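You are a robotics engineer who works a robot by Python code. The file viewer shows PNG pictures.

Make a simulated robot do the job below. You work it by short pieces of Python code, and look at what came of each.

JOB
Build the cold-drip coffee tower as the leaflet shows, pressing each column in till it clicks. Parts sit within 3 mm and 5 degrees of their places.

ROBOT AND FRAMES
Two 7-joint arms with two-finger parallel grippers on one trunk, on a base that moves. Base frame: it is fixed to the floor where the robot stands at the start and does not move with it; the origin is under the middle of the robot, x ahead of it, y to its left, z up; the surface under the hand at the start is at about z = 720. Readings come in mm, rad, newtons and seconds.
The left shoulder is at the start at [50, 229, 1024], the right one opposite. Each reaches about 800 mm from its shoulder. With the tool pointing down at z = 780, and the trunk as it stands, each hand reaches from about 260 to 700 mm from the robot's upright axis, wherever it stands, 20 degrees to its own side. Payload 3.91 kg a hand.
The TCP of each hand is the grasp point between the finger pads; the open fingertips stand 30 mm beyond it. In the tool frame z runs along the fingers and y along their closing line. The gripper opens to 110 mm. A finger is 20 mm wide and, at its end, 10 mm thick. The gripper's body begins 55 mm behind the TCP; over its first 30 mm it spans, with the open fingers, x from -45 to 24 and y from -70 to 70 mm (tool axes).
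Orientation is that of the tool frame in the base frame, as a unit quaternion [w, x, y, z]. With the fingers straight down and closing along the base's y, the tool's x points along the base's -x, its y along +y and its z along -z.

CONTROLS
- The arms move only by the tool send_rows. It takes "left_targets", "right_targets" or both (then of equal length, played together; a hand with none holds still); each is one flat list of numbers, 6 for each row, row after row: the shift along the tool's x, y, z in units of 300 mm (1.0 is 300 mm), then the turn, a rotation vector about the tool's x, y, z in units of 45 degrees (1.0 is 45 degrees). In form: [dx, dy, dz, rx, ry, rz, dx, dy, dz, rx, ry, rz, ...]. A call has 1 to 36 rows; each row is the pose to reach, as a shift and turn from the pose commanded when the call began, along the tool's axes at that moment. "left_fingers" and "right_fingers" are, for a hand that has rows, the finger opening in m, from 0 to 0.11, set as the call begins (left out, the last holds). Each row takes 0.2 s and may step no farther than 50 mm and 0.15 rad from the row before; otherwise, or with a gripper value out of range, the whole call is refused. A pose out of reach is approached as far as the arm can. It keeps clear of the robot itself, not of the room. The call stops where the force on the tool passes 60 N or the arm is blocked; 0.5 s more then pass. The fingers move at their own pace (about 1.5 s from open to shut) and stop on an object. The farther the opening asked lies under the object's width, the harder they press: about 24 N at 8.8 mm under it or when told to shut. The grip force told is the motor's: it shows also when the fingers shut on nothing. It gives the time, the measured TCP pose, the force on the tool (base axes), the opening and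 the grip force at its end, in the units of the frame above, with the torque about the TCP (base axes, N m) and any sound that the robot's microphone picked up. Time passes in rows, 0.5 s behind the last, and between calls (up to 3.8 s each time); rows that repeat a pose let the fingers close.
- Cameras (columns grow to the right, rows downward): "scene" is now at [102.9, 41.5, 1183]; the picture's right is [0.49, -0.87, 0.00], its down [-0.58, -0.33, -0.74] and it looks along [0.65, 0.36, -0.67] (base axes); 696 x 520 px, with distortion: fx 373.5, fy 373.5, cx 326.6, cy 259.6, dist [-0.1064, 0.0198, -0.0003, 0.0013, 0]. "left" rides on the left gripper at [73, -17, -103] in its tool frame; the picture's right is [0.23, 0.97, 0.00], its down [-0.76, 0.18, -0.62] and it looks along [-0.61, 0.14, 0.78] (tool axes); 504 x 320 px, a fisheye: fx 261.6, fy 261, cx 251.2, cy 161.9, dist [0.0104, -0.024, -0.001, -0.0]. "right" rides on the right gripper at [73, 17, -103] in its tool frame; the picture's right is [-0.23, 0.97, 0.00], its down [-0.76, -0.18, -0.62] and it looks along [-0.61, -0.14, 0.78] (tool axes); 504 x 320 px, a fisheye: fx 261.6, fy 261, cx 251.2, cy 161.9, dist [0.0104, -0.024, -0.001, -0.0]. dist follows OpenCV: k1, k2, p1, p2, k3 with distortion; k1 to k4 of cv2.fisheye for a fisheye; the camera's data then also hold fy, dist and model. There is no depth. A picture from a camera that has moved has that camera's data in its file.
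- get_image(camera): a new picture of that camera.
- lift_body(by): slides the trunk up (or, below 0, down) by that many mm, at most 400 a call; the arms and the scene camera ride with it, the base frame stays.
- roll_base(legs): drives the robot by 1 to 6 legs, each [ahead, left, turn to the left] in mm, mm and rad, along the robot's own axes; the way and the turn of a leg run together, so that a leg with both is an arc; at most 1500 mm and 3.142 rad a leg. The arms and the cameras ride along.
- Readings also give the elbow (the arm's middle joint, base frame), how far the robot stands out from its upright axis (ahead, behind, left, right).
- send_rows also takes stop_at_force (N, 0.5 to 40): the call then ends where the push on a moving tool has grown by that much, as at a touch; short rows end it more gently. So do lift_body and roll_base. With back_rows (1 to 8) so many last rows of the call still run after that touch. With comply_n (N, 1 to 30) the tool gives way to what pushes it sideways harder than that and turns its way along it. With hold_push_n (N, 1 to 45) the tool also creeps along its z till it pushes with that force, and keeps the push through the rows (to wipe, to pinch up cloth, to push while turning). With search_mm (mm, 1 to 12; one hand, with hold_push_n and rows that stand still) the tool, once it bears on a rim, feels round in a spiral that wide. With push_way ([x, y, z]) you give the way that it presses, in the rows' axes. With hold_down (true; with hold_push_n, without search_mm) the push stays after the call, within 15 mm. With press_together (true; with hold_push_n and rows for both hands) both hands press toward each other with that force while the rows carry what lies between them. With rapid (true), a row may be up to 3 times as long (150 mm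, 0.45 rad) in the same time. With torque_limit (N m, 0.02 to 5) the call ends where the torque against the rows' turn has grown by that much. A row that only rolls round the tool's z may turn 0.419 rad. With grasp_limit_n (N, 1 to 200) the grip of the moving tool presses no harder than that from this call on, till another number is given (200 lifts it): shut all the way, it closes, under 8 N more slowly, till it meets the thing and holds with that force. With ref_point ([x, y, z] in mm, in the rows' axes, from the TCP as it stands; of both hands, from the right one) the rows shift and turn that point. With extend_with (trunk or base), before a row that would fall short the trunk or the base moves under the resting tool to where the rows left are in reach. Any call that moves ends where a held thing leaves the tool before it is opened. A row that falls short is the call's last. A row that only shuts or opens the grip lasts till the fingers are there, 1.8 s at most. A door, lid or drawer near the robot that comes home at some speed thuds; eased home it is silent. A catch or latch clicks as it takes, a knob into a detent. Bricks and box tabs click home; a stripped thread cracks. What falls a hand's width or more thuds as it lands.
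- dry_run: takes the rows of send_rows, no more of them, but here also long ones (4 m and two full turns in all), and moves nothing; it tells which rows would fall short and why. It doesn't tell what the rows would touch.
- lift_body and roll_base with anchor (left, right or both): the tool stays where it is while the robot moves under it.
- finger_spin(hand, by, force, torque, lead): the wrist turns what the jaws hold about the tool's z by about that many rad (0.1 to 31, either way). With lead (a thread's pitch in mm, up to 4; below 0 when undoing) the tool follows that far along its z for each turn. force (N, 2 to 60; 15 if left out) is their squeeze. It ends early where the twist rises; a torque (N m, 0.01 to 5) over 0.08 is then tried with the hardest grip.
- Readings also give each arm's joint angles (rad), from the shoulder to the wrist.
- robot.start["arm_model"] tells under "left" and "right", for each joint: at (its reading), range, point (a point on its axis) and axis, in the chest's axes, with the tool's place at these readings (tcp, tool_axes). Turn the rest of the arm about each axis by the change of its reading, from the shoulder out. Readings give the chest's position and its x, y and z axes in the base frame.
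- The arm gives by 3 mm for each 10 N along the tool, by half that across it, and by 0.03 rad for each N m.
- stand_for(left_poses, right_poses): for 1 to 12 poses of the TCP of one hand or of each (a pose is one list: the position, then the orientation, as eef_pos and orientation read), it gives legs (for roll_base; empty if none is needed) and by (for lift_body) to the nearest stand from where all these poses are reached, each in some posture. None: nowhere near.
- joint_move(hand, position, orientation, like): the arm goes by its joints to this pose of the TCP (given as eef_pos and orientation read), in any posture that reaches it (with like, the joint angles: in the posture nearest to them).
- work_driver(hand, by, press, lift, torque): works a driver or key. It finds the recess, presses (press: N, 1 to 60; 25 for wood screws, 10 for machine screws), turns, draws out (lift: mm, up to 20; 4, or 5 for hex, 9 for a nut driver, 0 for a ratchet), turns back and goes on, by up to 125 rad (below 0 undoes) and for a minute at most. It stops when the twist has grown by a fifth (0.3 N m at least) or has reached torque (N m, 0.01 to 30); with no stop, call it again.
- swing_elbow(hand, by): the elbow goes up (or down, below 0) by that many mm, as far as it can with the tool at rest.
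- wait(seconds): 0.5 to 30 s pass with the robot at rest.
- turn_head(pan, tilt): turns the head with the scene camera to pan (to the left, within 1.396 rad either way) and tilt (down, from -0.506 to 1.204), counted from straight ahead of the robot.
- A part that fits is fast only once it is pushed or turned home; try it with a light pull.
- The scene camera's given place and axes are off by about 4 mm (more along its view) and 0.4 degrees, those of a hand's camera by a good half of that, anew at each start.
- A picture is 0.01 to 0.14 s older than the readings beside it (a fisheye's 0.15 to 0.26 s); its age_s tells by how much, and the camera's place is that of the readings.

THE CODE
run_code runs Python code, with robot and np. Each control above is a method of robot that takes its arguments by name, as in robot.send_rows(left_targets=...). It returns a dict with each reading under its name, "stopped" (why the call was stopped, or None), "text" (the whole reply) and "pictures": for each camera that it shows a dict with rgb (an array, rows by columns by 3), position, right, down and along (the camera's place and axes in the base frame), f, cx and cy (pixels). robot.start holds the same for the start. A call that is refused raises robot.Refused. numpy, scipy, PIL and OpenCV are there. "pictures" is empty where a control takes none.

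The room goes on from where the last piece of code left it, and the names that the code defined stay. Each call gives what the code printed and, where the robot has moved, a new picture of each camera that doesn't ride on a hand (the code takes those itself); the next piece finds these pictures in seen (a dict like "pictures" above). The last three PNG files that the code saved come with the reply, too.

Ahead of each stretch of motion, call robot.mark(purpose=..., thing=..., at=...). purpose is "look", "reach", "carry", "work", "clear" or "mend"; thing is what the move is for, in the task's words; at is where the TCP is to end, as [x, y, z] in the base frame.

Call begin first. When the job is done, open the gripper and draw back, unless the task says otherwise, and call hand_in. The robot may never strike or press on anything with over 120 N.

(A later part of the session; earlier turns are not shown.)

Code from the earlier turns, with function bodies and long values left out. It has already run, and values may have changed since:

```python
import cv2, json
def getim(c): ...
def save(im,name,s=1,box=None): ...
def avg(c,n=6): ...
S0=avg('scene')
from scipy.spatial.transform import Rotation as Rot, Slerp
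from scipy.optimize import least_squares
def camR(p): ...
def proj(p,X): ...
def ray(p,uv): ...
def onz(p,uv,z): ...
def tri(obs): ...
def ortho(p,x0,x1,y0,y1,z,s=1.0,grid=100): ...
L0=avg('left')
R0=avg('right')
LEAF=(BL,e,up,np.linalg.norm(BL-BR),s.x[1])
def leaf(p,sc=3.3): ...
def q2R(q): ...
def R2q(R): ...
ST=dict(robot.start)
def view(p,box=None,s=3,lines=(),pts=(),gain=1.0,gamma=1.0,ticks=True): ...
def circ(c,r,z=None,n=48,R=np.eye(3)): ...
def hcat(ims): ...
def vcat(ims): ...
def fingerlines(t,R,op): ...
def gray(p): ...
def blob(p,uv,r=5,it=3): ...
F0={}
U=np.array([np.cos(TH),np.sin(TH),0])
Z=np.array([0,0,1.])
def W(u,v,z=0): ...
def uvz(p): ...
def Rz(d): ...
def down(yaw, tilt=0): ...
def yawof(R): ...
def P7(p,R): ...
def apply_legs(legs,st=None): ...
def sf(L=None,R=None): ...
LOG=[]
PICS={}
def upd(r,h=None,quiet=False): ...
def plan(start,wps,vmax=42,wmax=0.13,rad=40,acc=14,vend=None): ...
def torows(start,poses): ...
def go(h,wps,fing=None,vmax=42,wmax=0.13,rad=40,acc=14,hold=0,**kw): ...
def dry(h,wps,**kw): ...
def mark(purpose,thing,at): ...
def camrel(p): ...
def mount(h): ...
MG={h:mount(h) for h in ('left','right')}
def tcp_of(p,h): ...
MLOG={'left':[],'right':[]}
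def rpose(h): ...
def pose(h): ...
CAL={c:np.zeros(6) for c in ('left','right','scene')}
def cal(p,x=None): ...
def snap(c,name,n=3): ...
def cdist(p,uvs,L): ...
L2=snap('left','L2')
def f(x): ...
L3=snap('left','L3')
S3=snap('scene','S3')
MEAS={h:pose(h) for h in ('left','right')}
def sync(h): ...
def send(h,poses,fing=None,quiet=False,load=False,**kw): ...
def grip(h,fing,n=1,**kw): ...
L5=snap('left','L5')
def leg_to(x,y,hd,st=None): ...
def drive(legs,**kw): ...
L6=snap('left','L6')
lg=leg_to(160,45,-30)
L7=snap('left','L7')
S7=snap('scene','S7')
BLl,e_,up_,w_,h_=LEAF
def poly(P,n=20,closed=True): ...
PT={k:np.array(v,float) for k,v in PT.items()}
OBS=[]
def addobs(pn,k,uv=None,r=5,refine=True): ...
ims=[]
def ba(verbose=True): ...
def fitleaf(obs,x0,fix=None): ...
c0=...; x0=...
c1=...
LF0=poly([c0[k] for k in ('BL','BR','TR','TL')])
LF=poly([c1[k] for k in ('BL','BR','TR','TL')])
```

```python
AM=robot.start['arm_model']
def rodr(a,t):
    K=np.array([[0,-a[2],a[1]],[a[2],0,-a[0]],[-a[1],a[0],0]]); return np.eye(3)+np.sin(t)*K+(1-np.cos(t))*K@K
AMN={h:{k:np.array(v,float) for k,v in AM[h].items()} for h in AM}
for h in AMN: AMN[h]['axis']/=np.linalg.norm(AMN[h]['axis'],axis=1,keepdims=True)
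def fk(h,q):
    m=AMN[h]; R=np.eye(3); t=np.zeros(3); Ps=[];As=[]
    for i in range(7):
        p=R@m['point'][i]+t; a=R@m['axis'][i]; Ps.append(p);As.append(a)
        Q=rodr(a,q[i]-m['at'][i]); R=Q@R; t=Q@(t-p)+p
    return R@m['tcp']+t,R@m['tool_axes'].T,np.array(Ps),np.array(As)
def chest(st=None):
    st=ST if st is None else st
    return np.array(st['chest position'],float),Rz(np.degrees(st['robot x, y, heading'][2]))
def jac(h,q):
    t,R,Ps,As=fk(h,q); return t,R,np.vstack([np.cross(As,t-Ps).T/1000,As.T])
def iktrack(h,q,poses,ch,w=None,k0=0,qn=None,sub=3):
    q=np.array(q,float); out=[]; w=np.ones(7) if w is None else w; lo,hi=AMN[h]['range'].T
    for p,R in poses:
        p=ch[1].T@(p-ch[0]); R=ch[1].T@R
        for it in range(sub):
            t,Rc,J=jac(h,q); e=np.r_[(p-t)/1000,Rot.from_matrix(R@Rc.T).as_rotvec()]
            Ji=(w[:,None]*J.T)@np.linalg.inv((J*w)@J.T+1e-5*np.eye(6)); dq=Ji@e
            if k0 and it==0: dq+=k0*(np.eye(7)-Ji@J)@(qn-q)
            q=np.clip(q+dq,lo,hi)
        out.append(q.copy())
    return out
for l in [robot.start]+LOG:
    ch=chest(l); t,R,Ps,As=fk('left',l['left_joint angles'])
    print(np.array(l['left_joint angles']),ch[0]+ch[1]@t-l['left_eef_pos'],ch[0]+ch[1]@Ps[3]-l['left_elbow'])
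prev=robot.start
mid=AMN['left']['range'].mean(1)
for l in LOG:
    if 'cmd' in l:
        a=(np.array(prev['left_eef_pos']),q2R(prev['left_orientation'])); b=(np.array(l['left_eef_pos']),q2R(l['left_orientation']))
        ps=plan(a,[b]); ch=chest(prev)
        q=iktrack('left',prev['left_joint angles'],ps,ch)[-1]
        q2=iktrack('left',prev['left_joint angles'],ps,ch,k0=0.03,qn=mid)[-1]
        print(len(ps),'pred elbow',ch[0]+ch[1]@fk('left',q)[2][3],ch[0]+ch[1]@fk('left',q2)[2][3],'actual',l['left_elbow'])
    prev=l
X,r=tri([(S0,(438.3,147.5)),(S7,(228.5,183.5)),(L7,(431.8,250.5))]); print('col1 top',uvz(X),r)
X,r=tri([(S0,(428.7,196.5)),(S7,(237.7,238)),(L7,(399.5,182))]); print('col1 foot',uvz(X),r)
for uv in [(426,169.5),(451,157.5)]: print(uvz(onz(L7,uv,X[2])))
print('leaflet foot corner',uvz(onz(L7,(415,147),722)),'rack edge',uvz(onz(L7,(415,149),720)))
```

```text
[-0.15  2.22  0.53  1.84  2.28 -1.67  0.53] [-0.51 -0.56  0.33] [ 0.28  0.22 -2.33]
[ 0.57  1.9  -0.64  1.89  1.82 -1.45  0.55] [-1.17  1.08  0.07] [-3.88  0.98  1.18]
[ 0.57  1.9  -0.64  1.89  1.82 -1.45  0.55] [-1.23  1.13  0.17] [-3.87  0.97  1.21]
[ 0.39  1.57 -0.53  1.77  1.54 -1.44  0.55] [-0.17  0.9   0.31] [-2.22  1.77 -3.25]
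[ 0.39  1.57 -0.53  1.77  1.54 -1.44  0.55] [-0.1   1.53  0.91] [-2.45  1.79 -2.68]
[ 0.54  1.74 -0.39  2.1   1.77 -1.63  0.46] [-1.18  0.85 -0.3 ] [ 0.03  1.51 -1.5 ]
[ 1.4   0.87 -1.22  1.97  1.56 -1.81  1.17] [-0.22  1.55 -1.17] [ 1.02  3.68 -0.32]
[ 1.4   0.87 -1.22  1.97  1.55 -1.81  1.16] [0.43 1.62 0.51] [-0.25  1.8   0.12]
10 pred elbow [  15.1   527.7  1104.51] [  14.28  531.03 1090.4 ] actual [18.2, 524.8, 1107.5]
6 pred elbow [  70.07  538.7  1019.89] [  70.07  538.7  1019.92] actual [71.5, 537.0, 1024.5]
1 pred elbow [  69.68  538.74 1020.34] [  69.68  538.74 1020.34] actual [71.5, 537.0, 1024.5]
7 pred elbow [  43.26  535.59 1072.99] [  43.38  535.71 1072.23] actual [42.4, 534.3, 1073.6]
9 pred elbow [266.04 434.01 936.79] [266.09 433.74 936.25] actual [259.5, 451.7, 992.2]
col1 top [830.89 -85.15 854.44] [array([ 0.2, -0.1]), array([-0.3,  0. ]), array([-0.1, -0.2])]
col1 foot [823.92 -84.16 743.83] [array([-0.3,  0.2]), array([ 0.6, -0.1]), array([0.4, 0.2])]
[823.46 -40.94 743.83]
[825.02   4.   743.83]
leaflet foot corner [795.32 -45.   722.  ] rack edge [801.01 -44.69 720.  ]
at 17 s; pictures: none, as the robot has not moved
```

```python
ch=chest(); q=ST['left_joint angles']
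for dz in range(0,260,25):
    c2=(ch[0]+Z*dz,ch[1]); q=iktrack('left',q,[MEAS['left']],c2,sub=5)[-1]; t,R,Ps,As=fk('left',q)
    print(dz,q,uvz(c2[0]+c2[1]@Ps[3]),uvz(c2[1]@As[3]))
for p in [W(600,-190,805),W(600,-190,900),W(438,-154,860),W(438,-154,758)]:
    q=iktrack('left',q,plan((c2[0]+c2[1]@fk('left',q)[0],down(-25)),[p]),c2)[-1]; t,R,Ps,As=fk('left',q)
    print(uvz(p),q,uvz(c2[0]+c2[1]@Ps[3]),uvz(c2[1]@As[3]))
def boxl(t,R,lo,hi):
    c=lambda i,j,k:t+R@np.array([(lo,hi)[i][0],(lo,hi)[j][1],(lo,hi)[k][2]],float)
    return [poly([c(0,0,k),c(1,0,k),c(1,1,k),c(0,1,k)],5) for k in (0,1)]+[np.linspace(c(i,j,0),c(i,j,1),5) for i in (0,1) for j in (0,1)]
ims=[]
for S,L in ((S7,L7),(S3,L3)):
    t,R=L['tcp']; uv=proj(S,t+Z*110)
    ls=boxl(t,R,(-45,-60,-115),(24,60,-55))+[(l,1) for l in boxl(t+R@[80,-19,-112],R@MG['left'][1],(-14,-14,-12),(14,14,12))]+[(circ(t+Z*140,38),2),(circ(t+Z*190,45),2)]
    ims.append(view(S,(uv[0]-70,uv[1]-110,uv[0]+70,uv[1]+90),5,ls,gamma=0.7))
save(hcat(ims),'a.png')
```

```text
0 [ 1.4   0.87 -1.22  1.96  1.56 -1.81  1.16] [677.55  92.21 992.84] [-0.1  -0.22 -0.97]
25 [ 1.36  0.87 -1.25  1.97  1.51 -1.76  1.15] [ 676.58   95.98 1007.82] [-0.13 -0.16 -0.98]
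50 [ 1.31  0.88 -1.27  1.97  1.46 -1.71  1.14] [ 675.27   99.05 1023.04] [-0.16 -0.1  -0.98]
75 [ 1.27  0.88 -1.3   1.97  1.41 -1.67  1.14] [ 673.63  101.38 1038.44] [-0.19 -0.04 -0.98]
100 [ 1.22  0.88 -1.33  1.96  1.36 -1.62  1.13] [ 671.67  102.96 1053.95] [-0.22  0.02 -0.98]
125 [ 1.18  0.87 -1.36  1.94  1.31 -1.57  1.12] [ 669.41  103.78 1069.5 ] [-0.25  0.08 -0.97]
150 [ 1.14  0.87 -1.38  1.91  1.26 -1.52  1.11] [ 666.82  103.82 1085.05] [-0.28  0.13 -0.95]
175 [ 1.1   0.85 -1.41  1.88  1.22 -1.47  1.1 ] [ 663.88  103.1  1100.55] [-0.3   0.19 -0.93]
200 [ 1.06  0.84 -1.43  1.84  1.18 -1.42  1.09] [ 660.55  101.63 1115.94] [-0.33  0.24 -0.91]
225 [ 1.02  0.82 -1.45  1.79  1.14 -1.37  1.08] [ 656.78   99.41 1131.19] [-0.35  0.28 -0.89]
250 [ 0.99  0.8  -1.47  1.74  1.11 -1.32  1.07] [ 652.52   96.46 1146.27] [-0.37  0.32 -0.87]
[ 600. -190.  805.] [ 0.9   0.71 -1.52  1.54  1.05 -1.18  1.  ] [ 637.26   81.92 1117.86] [-0.42  0.42 -0.8 ]
[ 600. -190.  900.] [ 1.03  0.81 -1.45  1.77  1.15 -1.37  1.06] [ 656.95   97.63 1156.72] [-0.35  0.28 -0.9 ]
[ 438. -154.  860.] [ 0.85  0.66 -1.59  2.06  0.84 -1.44  1.54] [ 626.37   74.69 1101.42] [-0.43  0.52 -0.74]
[ 438. -154.  758.] [ 0.72  0.57 -1.67  1.75  0.72 -1.22  1.47] [ 598.7    71.04 1066.17] [-0.45  0.65 -0.62]
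at 17 s; pictures: a.png
```

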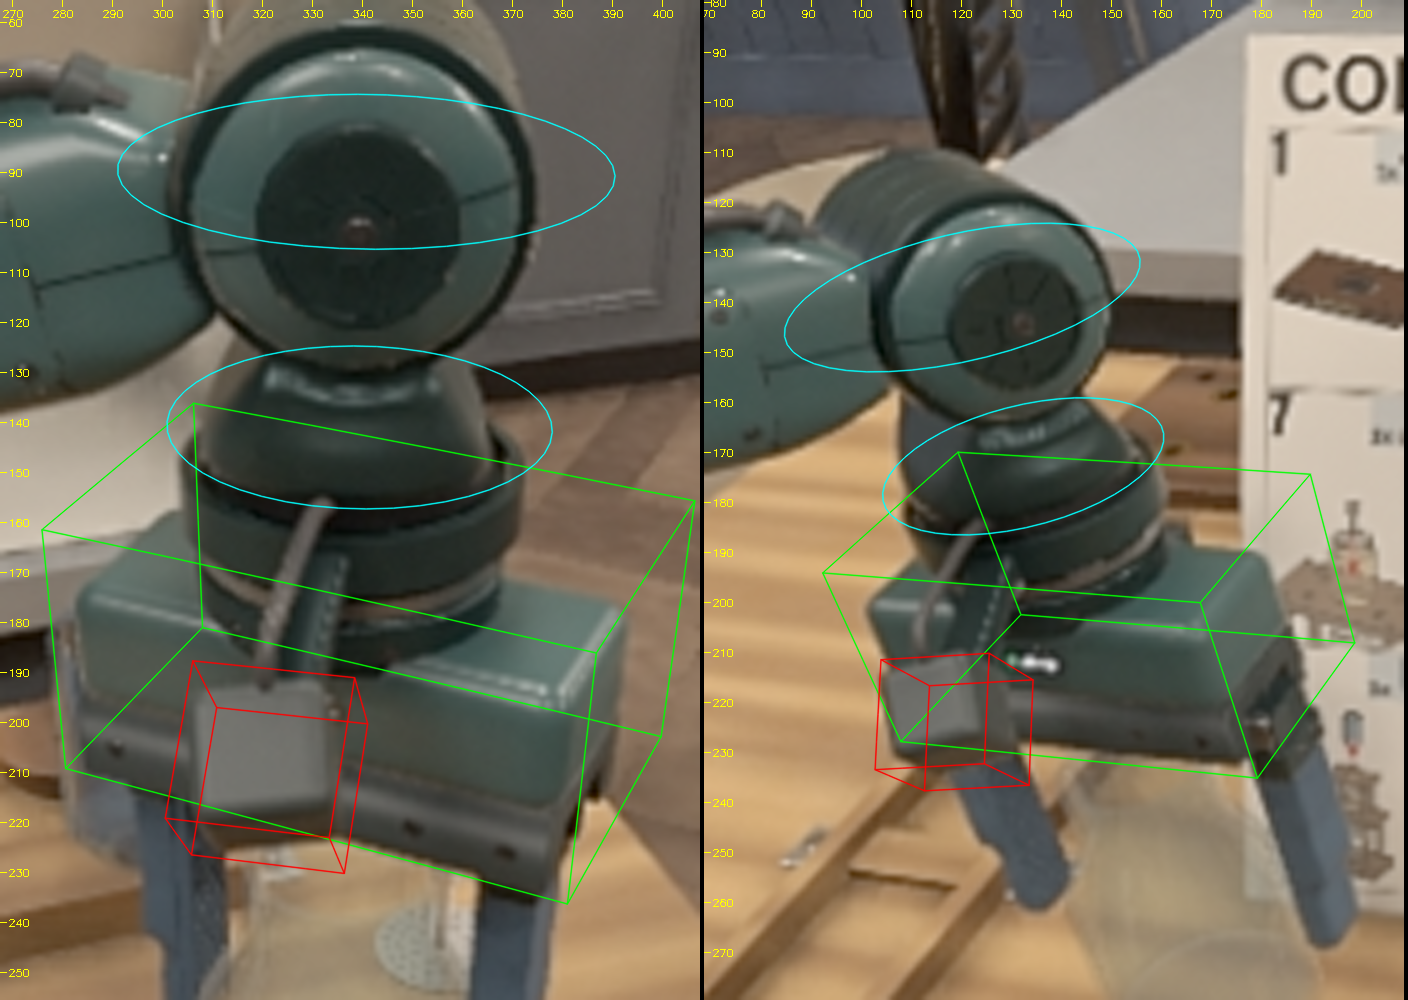

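```python
def lift(by,**kw):
    r=upd(robot.lift_body(by=by,**kw),'left'); sync('left'); sync('right'); print('   left TCP',MEAS['left'][0],'elbow',uvz(ST['left_elbow'])); return r
mark('mend','elbow clear of the leaflet',MEAS['left'][0])
lift(220,anchor='left')
L8=snap('left','L8'); S8=snap('scene','S8')
for k in ('bNR','bFR','bFL'): addobs('L8',k,r=7)
for k in ('bNR','bNL','bFL','t2','t3'): addobs('S8',k,r=5)
ba()
TC=np.mean([PT[k] for k in ('bNL','bNR','bFR','bFL')],0); print(TC,uvz(TC))
t,R=L8['tcp']
ls=[circ(TC,37),(circ(t+R@[0,0,72],35.3,R=R),1)]
save(view(L8,(150,0,370,150),6,ls),'a.png')
save(view(S8,(0,160,500,520),2.6,[LF,(LF0,1)]),'b.png')
```

```text
clock: 19.8 | left_eef_pos: [621.3, 15.6, 875.0] | left_orientation: [0.001, 0.216, 0.976, -0.002] | left_force: [0.0, -0.2, -1.4] | left_torque: [-0.01, 0.01, 0.03] | left_opening: 70.2 | left_finger_force: 19.9 | left_joint angles: [1.306, 0.888, -1.288, 1.983, 1.445, -1.698, 1.148] | left_elbow: [606.0, 316.7, 1027.2] | trunk travel left (down, up): [-299.0, 204.0] | robot x, y, heading: [157.0, 45.6, -0.522] | stops so far: 1 | stopped: the arm was blocked (the scanner: something stands in the trunk's way); the commanded pose is now the measured one
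   left TCP [622.54  15.12 875.54] elbow [ 676.09  102.15 1027.2 ]
left [ 2.39  0.16 -0.49  5.52  4.34 -5.17] +- [0.79 0.91 1.06 1.33 1.11 1.  ]
right [ 0.9   0.91  0.43 -2.78  2.17 -1.74] +- [1.09 1.21 1.07 2.31 2.34 1.85]
scene [-0.1   2.27  9.09  0.   -0.38 -3.38] +- [1.12 1.6  0.97 2.66 1.89 1.41]
bFL [650.36 105.67 743.9 ] +- [1.05 0.91 1.64]
bFR [700.28 -36.51 743.36] +- [1.32 0.81 1.79]
bNL [559.17  73.27 743.98] +- [0.97 0.78 1.41]
bNR [609.48 -68.62 743.48] +- [0.91 0.68 1.44]
fun [464.32  -2.88 719.68] +- [1.01 0.66 2.02]
t1 [378.91 235.5  732.37] +- [0.69 0.85 1.3 ]
t2 [413.59 137.43 732.05] +- [0.69 0.77 1.29]
t3 [470.42 157.54 731.74] +- [0.76 0.82 1.32]
t4 [435.63 255.54 731.92] +- [0.77 0.87 1.24]
rms 0.13465621543420758 []
[629.83  18.45 743.68] [ 601.52 -187.6   743.68]
at 20 s; pictures: scene, a.png, b.png
```

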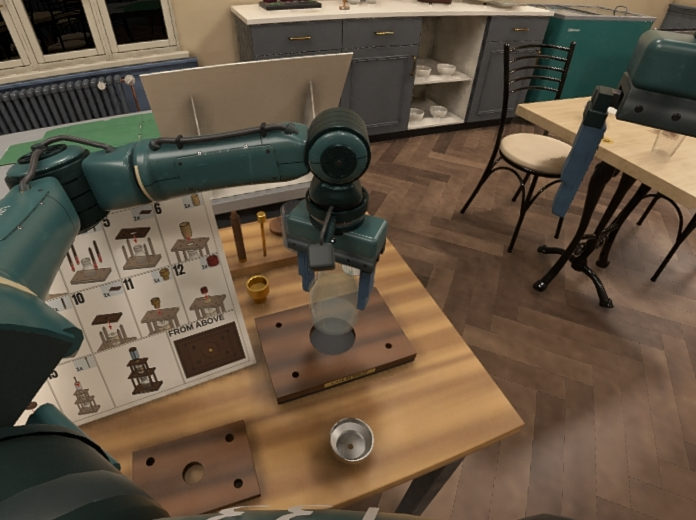

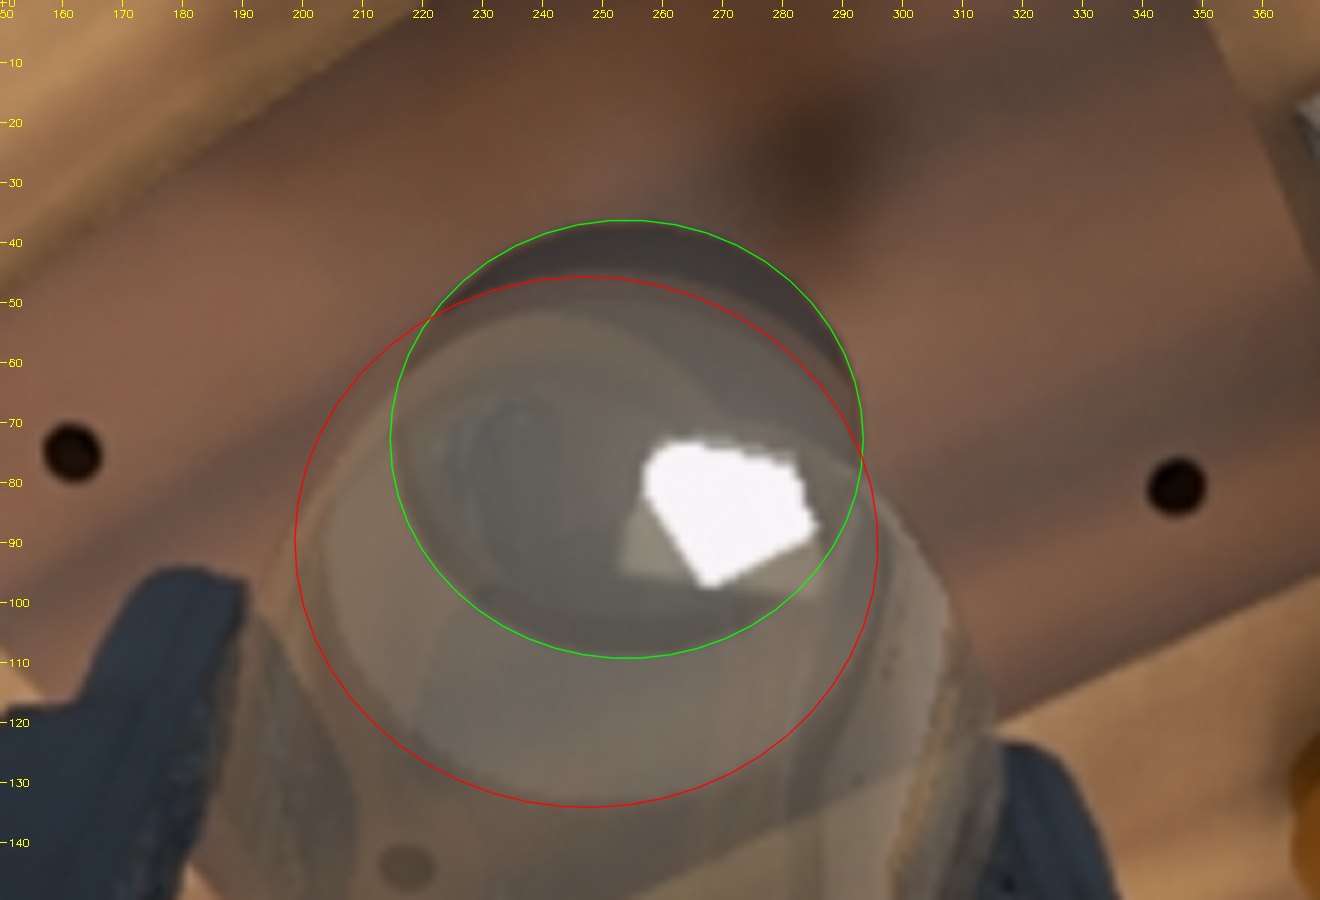

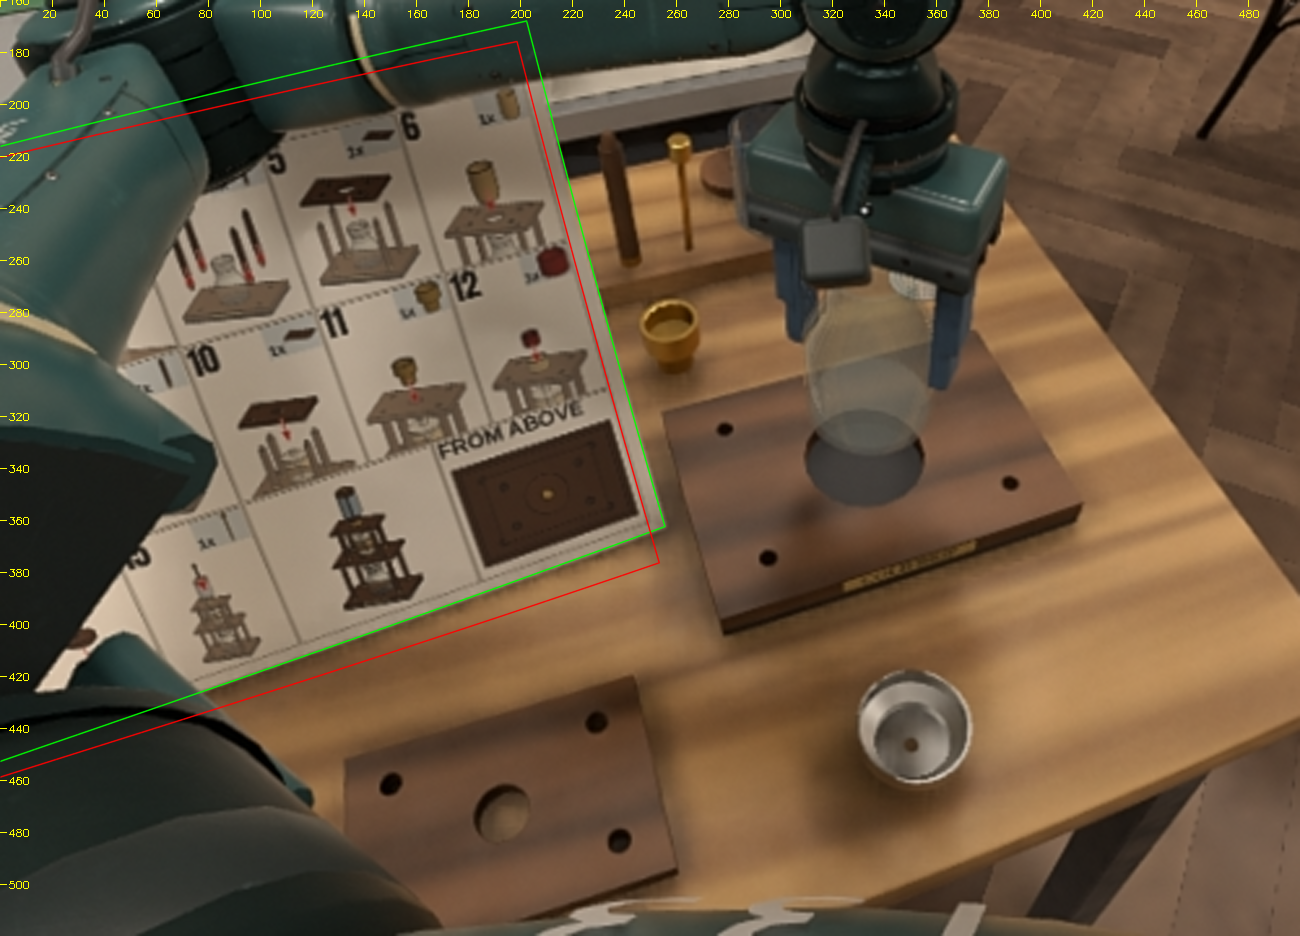

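```python
for h in MLOG:
    P_=np.unique(np.round([m[0] for m in MLOG[h]],1),axis=0); print(h,P_,P_.mean(0))
    print(np.mean([Rot.from_matrix(MG[h][1].T@m[1]).as_rotvec()*1e3 for m in MLOG[h]],0))
save(vcat([hcat([view(L0,(120,80,170,150),9,gamma=0.6),view(L0,(320,115,370,185),9,gamma=0.6)]),hcat([view(L6,(150,85,200,150),9,gamma=0.6),view(L6,(295,115,345,180),9,gamma=0.6)])]),'a.png')
ims=[]; SCR={}
for h,p,uvs in (('left',L0,[(92.7,201.8),(169.5,219),(355.5,243.5),(406.5,245)]),('right',R0,[(90.5,242),(142,240),(331,216.5),(409,199.5)])):
    SCR[h]=[blob(p,uv,12) for uv in uvs]; print(SCR[h])
    ims.append(hcat([view(p,(uv[0]-14,uv[1]-14,uv[0]+15,uv[1]+15),9,pts=[uv],gain=2.5) for uv in SCR[h]]))
save(vcat(ims),'b.png')
```

```text
left [[  71.6  -16.5 -103.6]
 [  71.7  -16.5 -103.6]
 [  71.8  -18.6 -102.2]
 [  72.5  -17.2 -104.2]
 [  72.5  -17.1 -104. ]
 [  73.2  -18.3 -103.9]
 [  73.4  -18.  -103.3]
 [  73.5  -18.2 -103.7]] [  72.53  -17.55 -103.56]
[ 1.14 -0.3  -0.62]
right [[  72.5   16.1 -101.3]
 [  73.5   16.  -103.2]
 [  75.1   17.3 -102.1]
 [  75.2   17.3 -102.2]] [  74.08   16.68 -102.2 ]
[0.67 0.61 0.26]
[array([ 93.05, 200.46]), array([169.26, 217.99]), array([354.2 , 241.95]), array([405.38, 244.02])]
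[array([ 90.54, 241.01]), array([141.71, 238.83]), array([330.28, 215.39]), array([408.74, 198.22])]
at 20 s; pictures: a.png, b.png
```

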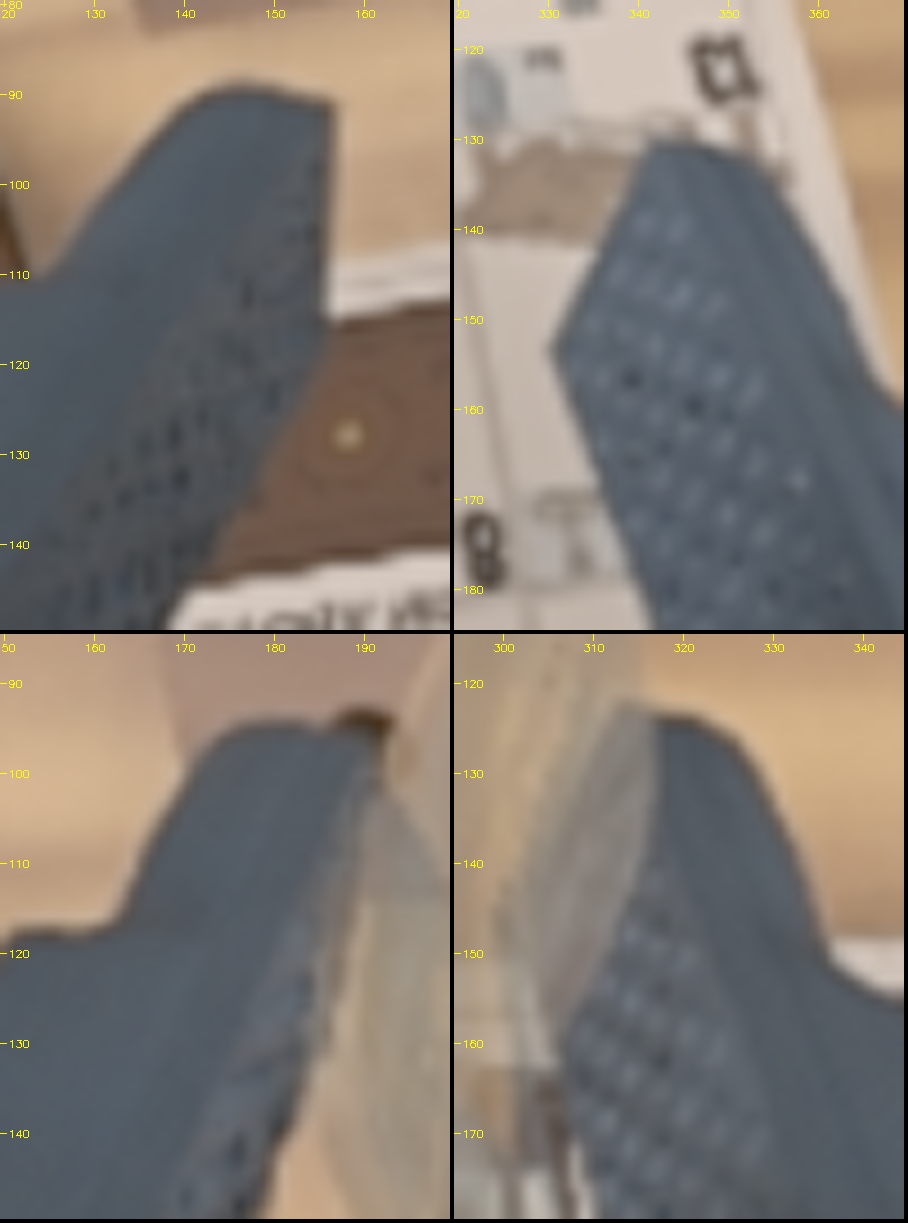

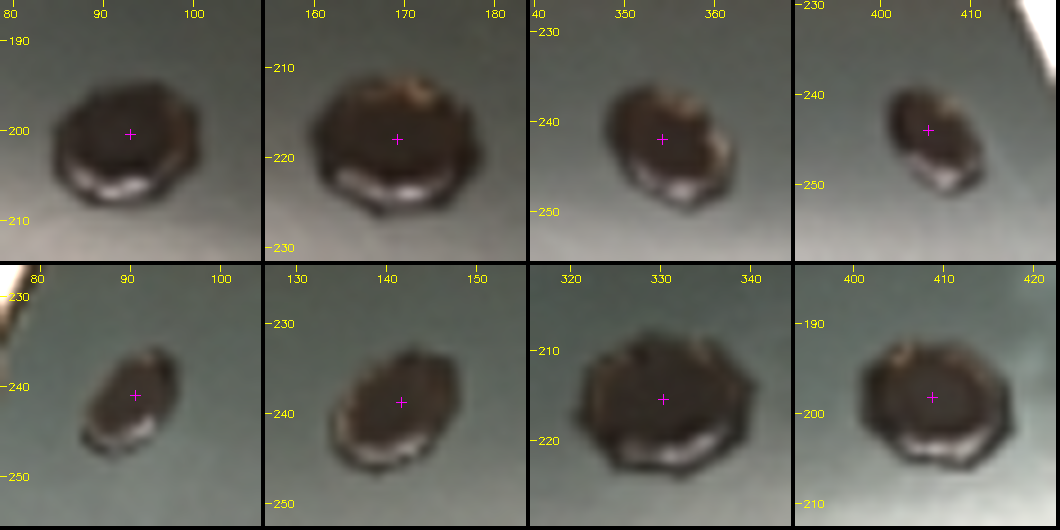

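```python
SCR={'left':np.array([(92.7,201.6),(169.1,218.8),(355.0,242.8),(406.1,245.3)]),'right':np.array([(90.0,242.0),(140.8,239.8),(330.3,216.2),(409.2,199.1)])}
TIP={'left':[(1,-1,(156.8,91)),(-1,-1,(155.8,117.5)),(1,1,(341.3,130.2)),(-1,1,(330.2,153))],'right':[(1,-1,(158,127.5)),(-1,-1,(169.3,151)),(1,1,(343,89)),(-1,1,(344,116))]}
GEO=np.array([22,-66,48,27,9,0.5]); TOFF=np.zeros(6)
def ba(verbose=True):
    global GEO,TOFF
    ks=sorted({o[1] for o in OBS if sum(q[1]==o[1] for q in OBS)>1}); cs=['left','right','scene']
    x0=np.r_[np.concatenate([CAL[c] for c in cs]),GEO,TOFF,np.concatenate([PT[k] for k in ks])]
    ob=[o for o in OBS if o[1] in ks]; pns=sorted({o[0] for o in ob}|{'L0','R0'})
    grp={pn:([ks.index(o[1]) for o in ob if o[0]==pn],np.array([o[2] for o in ob if o[0]==pn])) for pn in pns}
    ob=[o for pn in pns for o in ob if o[0]==pn]
    def f(x):
        X=x[30:].reshape(-1,3); r=[]
        for pn in pns:
            i=cs.index(PICS[pn]['cam']); cal(PICS[pn],x[6*i:6*i+6])
            if len(grp[pn][0]): r.append(((proj(PICS[pn],X[grp[pn][0]])-grp[pn][1])/0.25).ravel())
        g=x[18:24]
        for h,p,to in (('left',L0,x[24:27]),('right',R0,x[27:30])):
            t,R=p['tcp']; t=t+R@to
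            r.append(((proj(p,t+np.array([[g[0],y,g[1]] for y in (-g[2],-g[3],g[3],g[2])])@R.T)-SCR[h])/0.5).ravel())
            r.append(((proj(p,t+np.array([[a*g[4],b*(55+g[5]),30] for a,b,_ in TIP[h]])@R.T)-[c for _,_,c in TIP[h]])/(0.5 if h=='left' else 0.8)).ravel())
        pr=x[:18]/np.r_[[1.5]*3,[4]*3,[1.5]*3,[4]*3,[3,3,7],[5]*3]
        return np.r_[np.concatenate(r),pr,(g-[22,-66,48,27,9,0.3])/[5,10,10,10,2,1],x[24:30]/0.4]
    s=least_squares(f,x0,loss='soft_l1',f_scale=2); sd=np.sqrt(np.diag(np.linalg.inv(s.jac.T@s.jac)))
    for i,c in enumerate(cs):
        CAL[c]=s.x[6*i:6*i+6]; print(c,CAL[c],'+-',sd[6*i:6*i+6])
    GEO=s.x[18:24]; TOFF=s.x[24:30]; print('geo',GEO,'toff',TOFF)
    for i,k in enumerate(ks):
        PT[k]=s.x[30+3*i:33+3*i]
        if verbose: print(k,PT[k],'+-',sd[30+3*i:33+3*i],'uv',uvz(PT[k])[:2])
    for p in PICS.values(): cal(p)
    res=s.fun[:2*len(ob)].reshape(-1,2)*0.25; print('rms',res.std(),[(o[0],o[1],r) for o,r in zip(ob,res) if np.abs(r).max()>0.6]); 
    if verbose: print(s.fun[2*len(ob):2*len(ob)+32])
ba()
TC=np.mean([PT[k] for k in ('bNL','bNR','bFR','bFL')],0); print(TC,uvz(TC))
t,R=L8['tcp']
ls=[circ(TC,36.6),(circ(t+R@[0,0,72],35.3,R=R),1),(circ(t+R@[0,0,10],35.3,R=R),1)]
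save(view(L8,(150,0,370,170),6,ls),'a.png')
t,R=L5['tcp']
ls=[(circ(t+R@[0,0,72],35.3,R=R),1),(circ(t+R@[0,0,10],35.3,R=R),1)]
save(view(L5,(150,20,370,200),6,ls),'b.png')
```

```text
left [ 1.12 -0.79 -0.35  4.97  4.56 -4.6 ] +- [0.46 0.45 0.87 1.09 0.91 0.73]
right [ 0.3  -0.    1.2  -2.96  1.6  -1.27] +- [0.47 0.5  0.87 1.36 1.46 1.11]
scene [ 0.4   2.96 10.   -0.62  0.47 -3.32] +- [0.95 1.38 0.79 2.4  1.57 1.16]
geo [ 23.65 -64.9   44.98  24.69   8.93   0.72] toff [ 0.21  0.72 -0.03 -0.24 -0.11 -0.1 ]
bFL [649.51 104.53 743.53] +- [0.75 0.58 1.28] uv [ 648.16 -112.62]
bFR [699.3  -37.44 743.07] +- [0.97 0.53 1.44] uv [ 649.01 -263.07]
bNL [558.57  72.22 743.6 ] +- [0.7  0.48 1.12] uv [ 551.65 -113.56]
bNR [608.56 -69.37 743.3 ] +- [0.61 0.44 1.12] uv [ 552.82 -263.72]
fun [463.73  -3.67 719.6 ] +- [0.79 0.41 1.67] uv [ 437.26 -154.45]
t1 [378.77 234.29 731.66] +- [0.49 0.52 0.96] uv [434.41  98.21]
t2 [413.3  136.36 731.64] +- [0.49 0.46 1.02] uv [435.17  -5.63]
t3 [470.07 156.44 731.24] +- [0.55 0.5  1.03] uv [495.4   -5.12]
t4 [435.49 254.38 731.32] +- [0.56 0.54 0.99] uv [494.59  98.74]
rms 0.15541624830608555 [('L5', 't4', array([0.05, 0.68]))]
[-0.45 -0.77 -0.01 -0.46  0.13  0.51  0.01  0.17  0.66  0.83 -0.19  1.49 -0.31  0.05 -0.32 -0.32  0.05  0.26  0.16  0.41 -0.11  0.04 -0.6   0.03 -0.07 -1.13
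 -0.28 -1.89  0.95 -0.71  1.31 -0.54]
[628.98  17.49 743.37] [ 600.41 -188.24  743.37]
at 20 s; pictures: a.png, b.png
```

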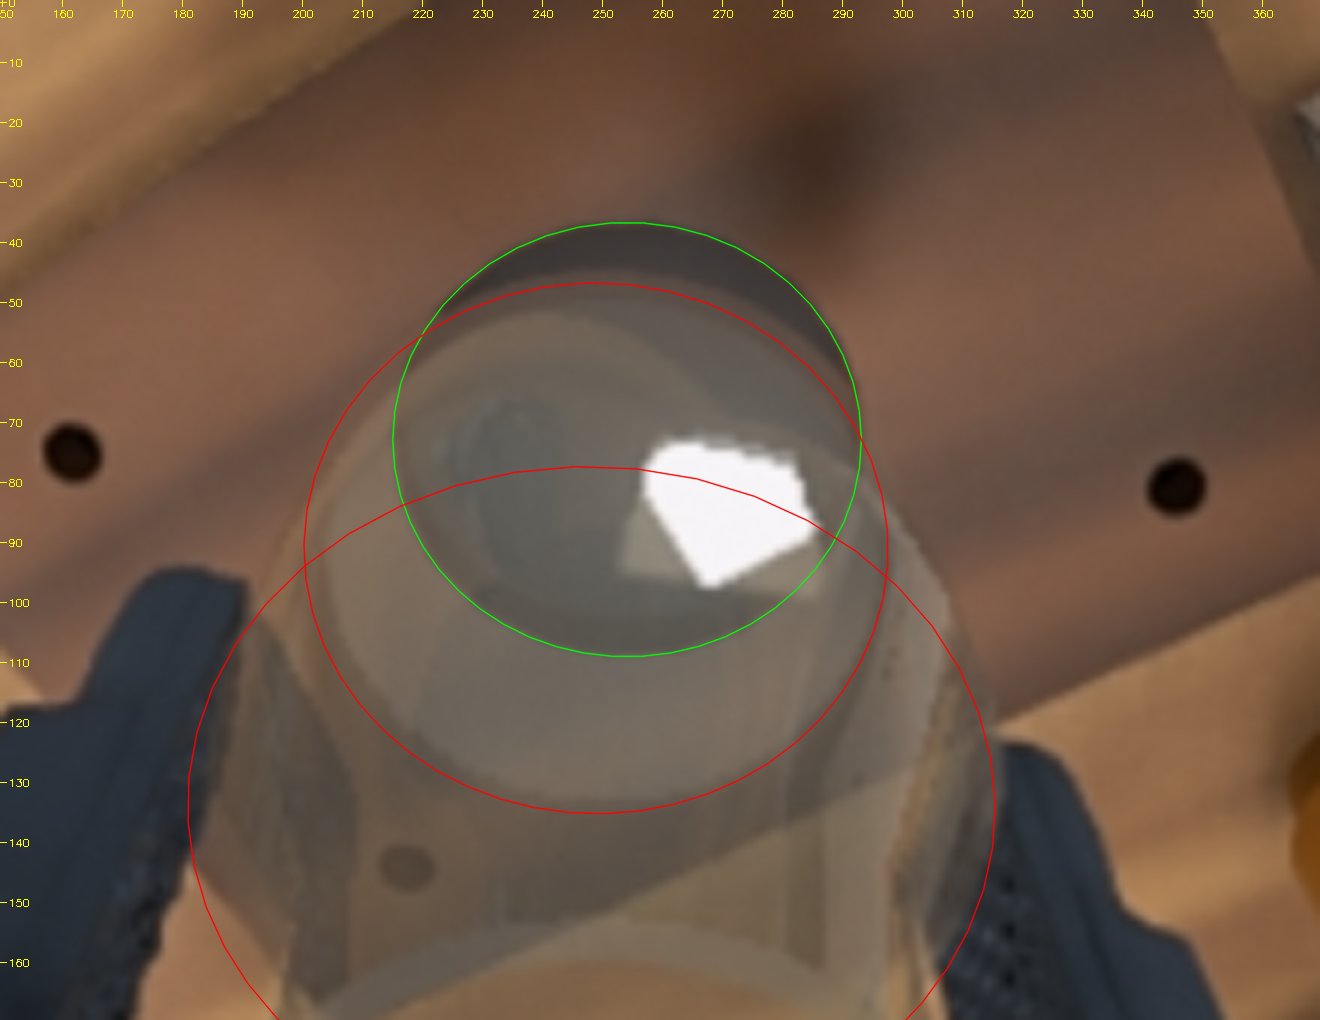

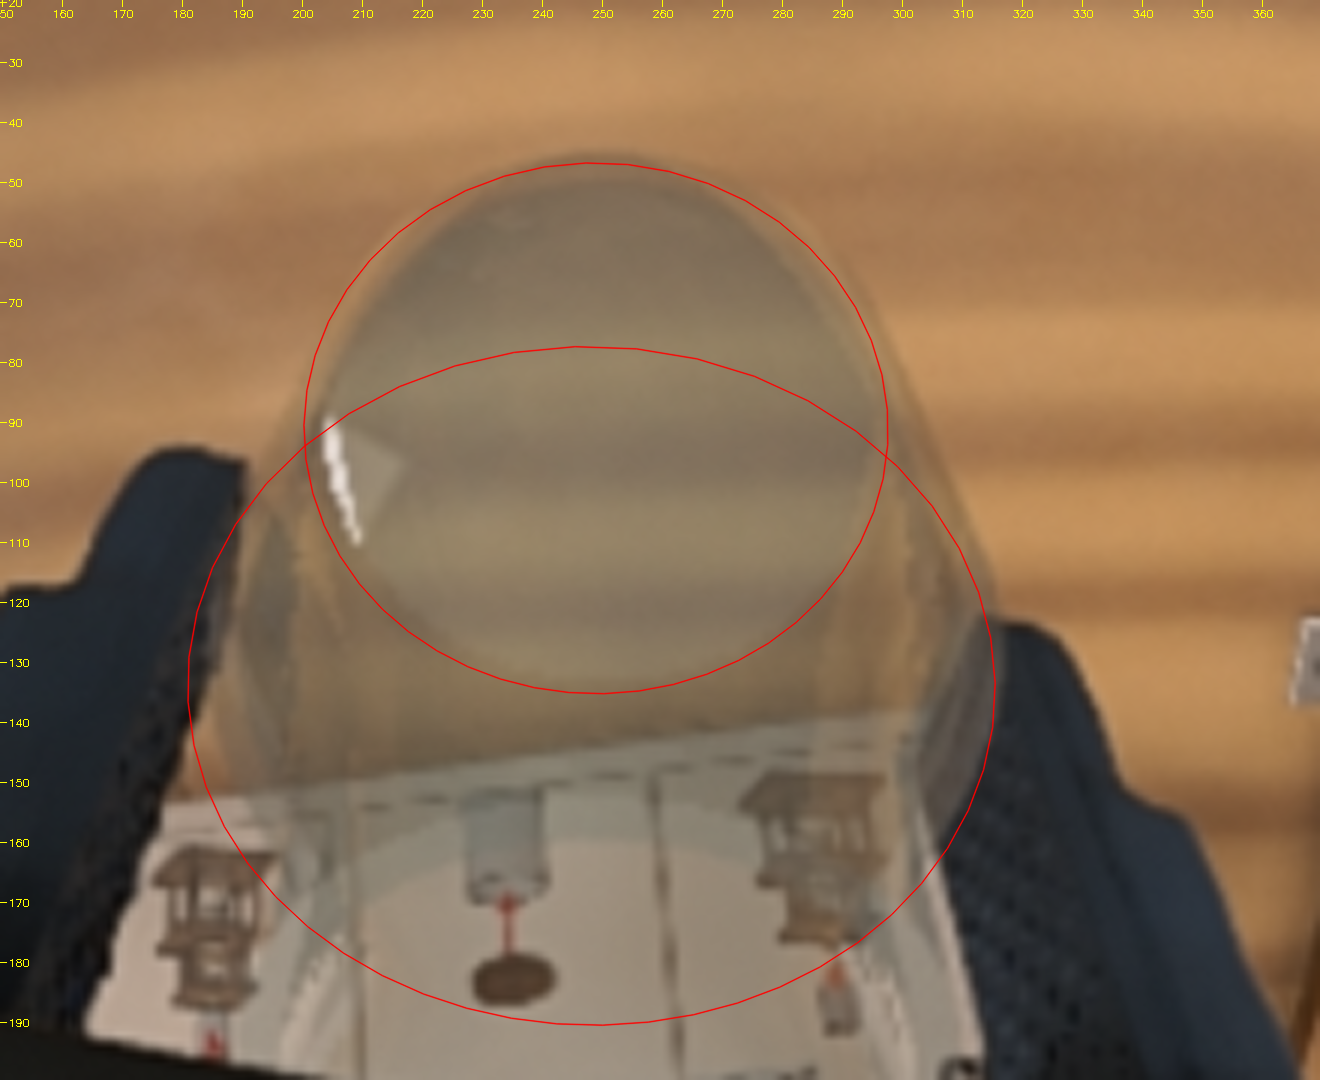

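```python
MG['left']=(np.array([72.7,-17.9,-103.3]),MG['left'][1])
for p in PICS.values():
    if p['cam']!='scene': p['tcp']=tcp_of(p,p['cam'])
def swing(h,by):
    r=upd(robot.swing_elbow(hand=h,by=by),h); sync(h); print('   TCP',MEAS[h][0],'elbow',uvz(ST[h+'_elbow'])); return r
mark('mend','elbow clear of the leaflet',MEAS['left'][0])
swing('left',160)
if ST['left_elbow'][2]>1120:
    mark('carry','carafe',[629,17.5,806])
    Rc=down(-25); tgt=np.r_[TC[:2],821]-Rc@[1.0,0.1,0]
    go('left',[(tgt,Rc)],vmax=25)
    print(tgt,uvz(ST['left_elbow']))
    L9=snap('left','L9'); t,R=L9['tcp']
    save(view(L9,(130,0,390,190),5,[circ(TC,36.6),(circ(t+R@[1,0.1,72],35.3,R=R),1)]),'a.png')
```

```text
clock: 21.5 | left_eef_pos: [622.6, 17.1, 863.6] | left_orientation: [0.001, 0.216, 0.976, -0.002] | left_force: [0.5, -0.3, -1.3] | left_torque: [0.01, 0.01, 0.01] | left_opening: 70.2 | left_finger_force: 19.1 | left_joint angles: [1.332, 0.894, -1.328, 1.983, 1.454, -1.674, 1.15] | left_elbow: [608.0, 316.8, 1021.5] | left hand out of reach, approached as far as the arm can: row 1 | the trunk leant on something, up to 60 N | trunk travel left (down, up): [-288.0, 215.0] | robot x, y, heading: [157.2, 45.7, -0.522] | hardest press of base, trunk or arm so far: 58 N | stops so far: 2 | stopped (right hand): the arm was blocked; the commanded pose is now the measured one
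   TCP [621.08  16.75 863.42] elbow [ 678.02  101.59 1021.5 ]
at 21 s; hardest press of base, trunk or arm so far: 58 N; pictures: scene
```

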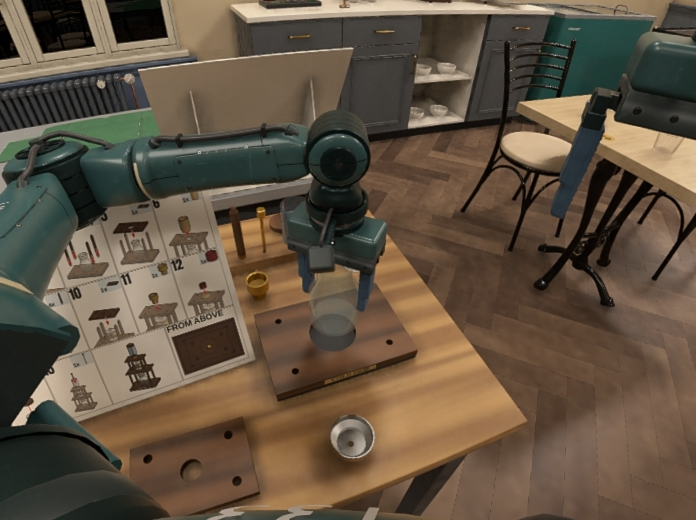

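```python
import time
def sfq(L=None,R=None):
    kw={}
    if L: kw['left_poses']=[P7(*a) for a in L]
    if R: kw['right_poses']=[P7(*a) for a in R]
    r=robot.stand_for(**kw)
    if r.get('legs') is None: return None
    x,y,h=apply_legs(r['legs']); return np.r_[uvz([x,y])[:2],np.degrees(h),r['by']+ST['chest position'][2]]
print(ST['chest position'],ST['stands out'])
t0=time.time()
for z in (1380,1460):
  for u in (650,720,780,830):
    print(z,u,sfq(L=[(W(u,150,z),down(0))]),round(time.time()-t0))
```

```text
[156.4, 46.2, 1067.4] [463.0, 295.0, 524.0, 386.0]
1380 650 [ 163.51   -7.97  -29.91 1167.4 ] 0
1380 720 [ 163.51   -7.97  -29.91 1267.4 ] 1
1380 780 [ 163.51   -7.97  -29.91 1267.4 ] 1
1380 830 [ 163.51   -7.97  -29.91 1267.4 ] 1
1460 650 [ 163.51   -7.97  -29.91 1267.4 ] 2
1460 720 [ 163.51   -7.97  -29.91 1267.4 ] 2
1460 780 [ 163.51   -7.97  -29.91 1267.4 ] 2
1460 830 None 2
at 21 s; hardest press of base, trunk or arm so far: 58 N; pictures: scene
```

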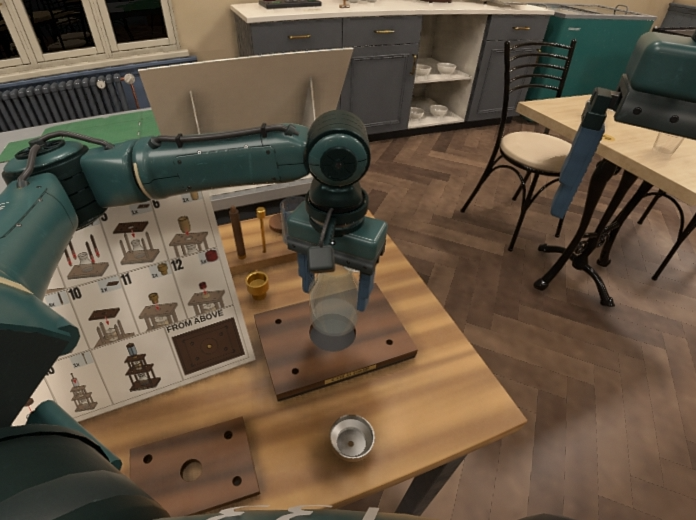

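```python
x,y,h=ST['robot x, y, heading']; d=-65*U
mark('mend','trunk clear of the table, elbow clear of the leaflet',MEAS['left'][0]+d)
drive([leg_to(x+d[0],y+d[1],np.degrees(h))])
S9=snap('scene','S9'); L9=snap('left','L9')
save(view(S9,(0,100,500,520),2.6,[LF,(LF0,1)]),'b.png')
save(view(L9,None,2.5,[circ(TC,36.6)]),'a.png')
```

```text
clock: 22.9 | left_eef_pos: [559.7, -5.0, 862.4] | left_orientation: [0.001, 0.216, 0.976, -0.002] | left_force: [-0.1, 0.2, -2.0] | left_torque: [-0.01, -0.01, 0.02] | left_opening: 70.2 | left_finger_force: 19.8 | left_joint angles: [1.33, 0.894, -1.328, 1.983, 1.454, -1.674, 1.15] | left_elbow: [544.7, 296.5, 1020.9] | right_eef_pos: [423.4, -233.8, 1083.2] | right_orientation: [0.0, 0.258, 0.966, 0.0] | right_force: [0.9, -0.1, 1.1] | right_torque: [-0.01, -0.03, 0.0] | right_opening: 109.9 | right_finger_force: 0.1 | right_joint angles: [1.791, 0.354, -1.185, 1.623, -1.316, 2.011, -1.775] | right_elbow: [231.5, -421.9, 1141.0] | trunk travel left (down, up): [-287.0, 216.0] | robot x, y, heading: [91.5, 23.3, -0.524] | hardest press of base, trunk or arm so far: 58 N | stops so far: 2
   left TCP [561.41  -5.81 863.06] [ 528.93 -188.27  863.06] robot uv [94.1  -7.76  0.  ]
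at 23 s; hardest press of base, trunk or arm so far: 58 N; pictures: scene, b.png, a.png
```

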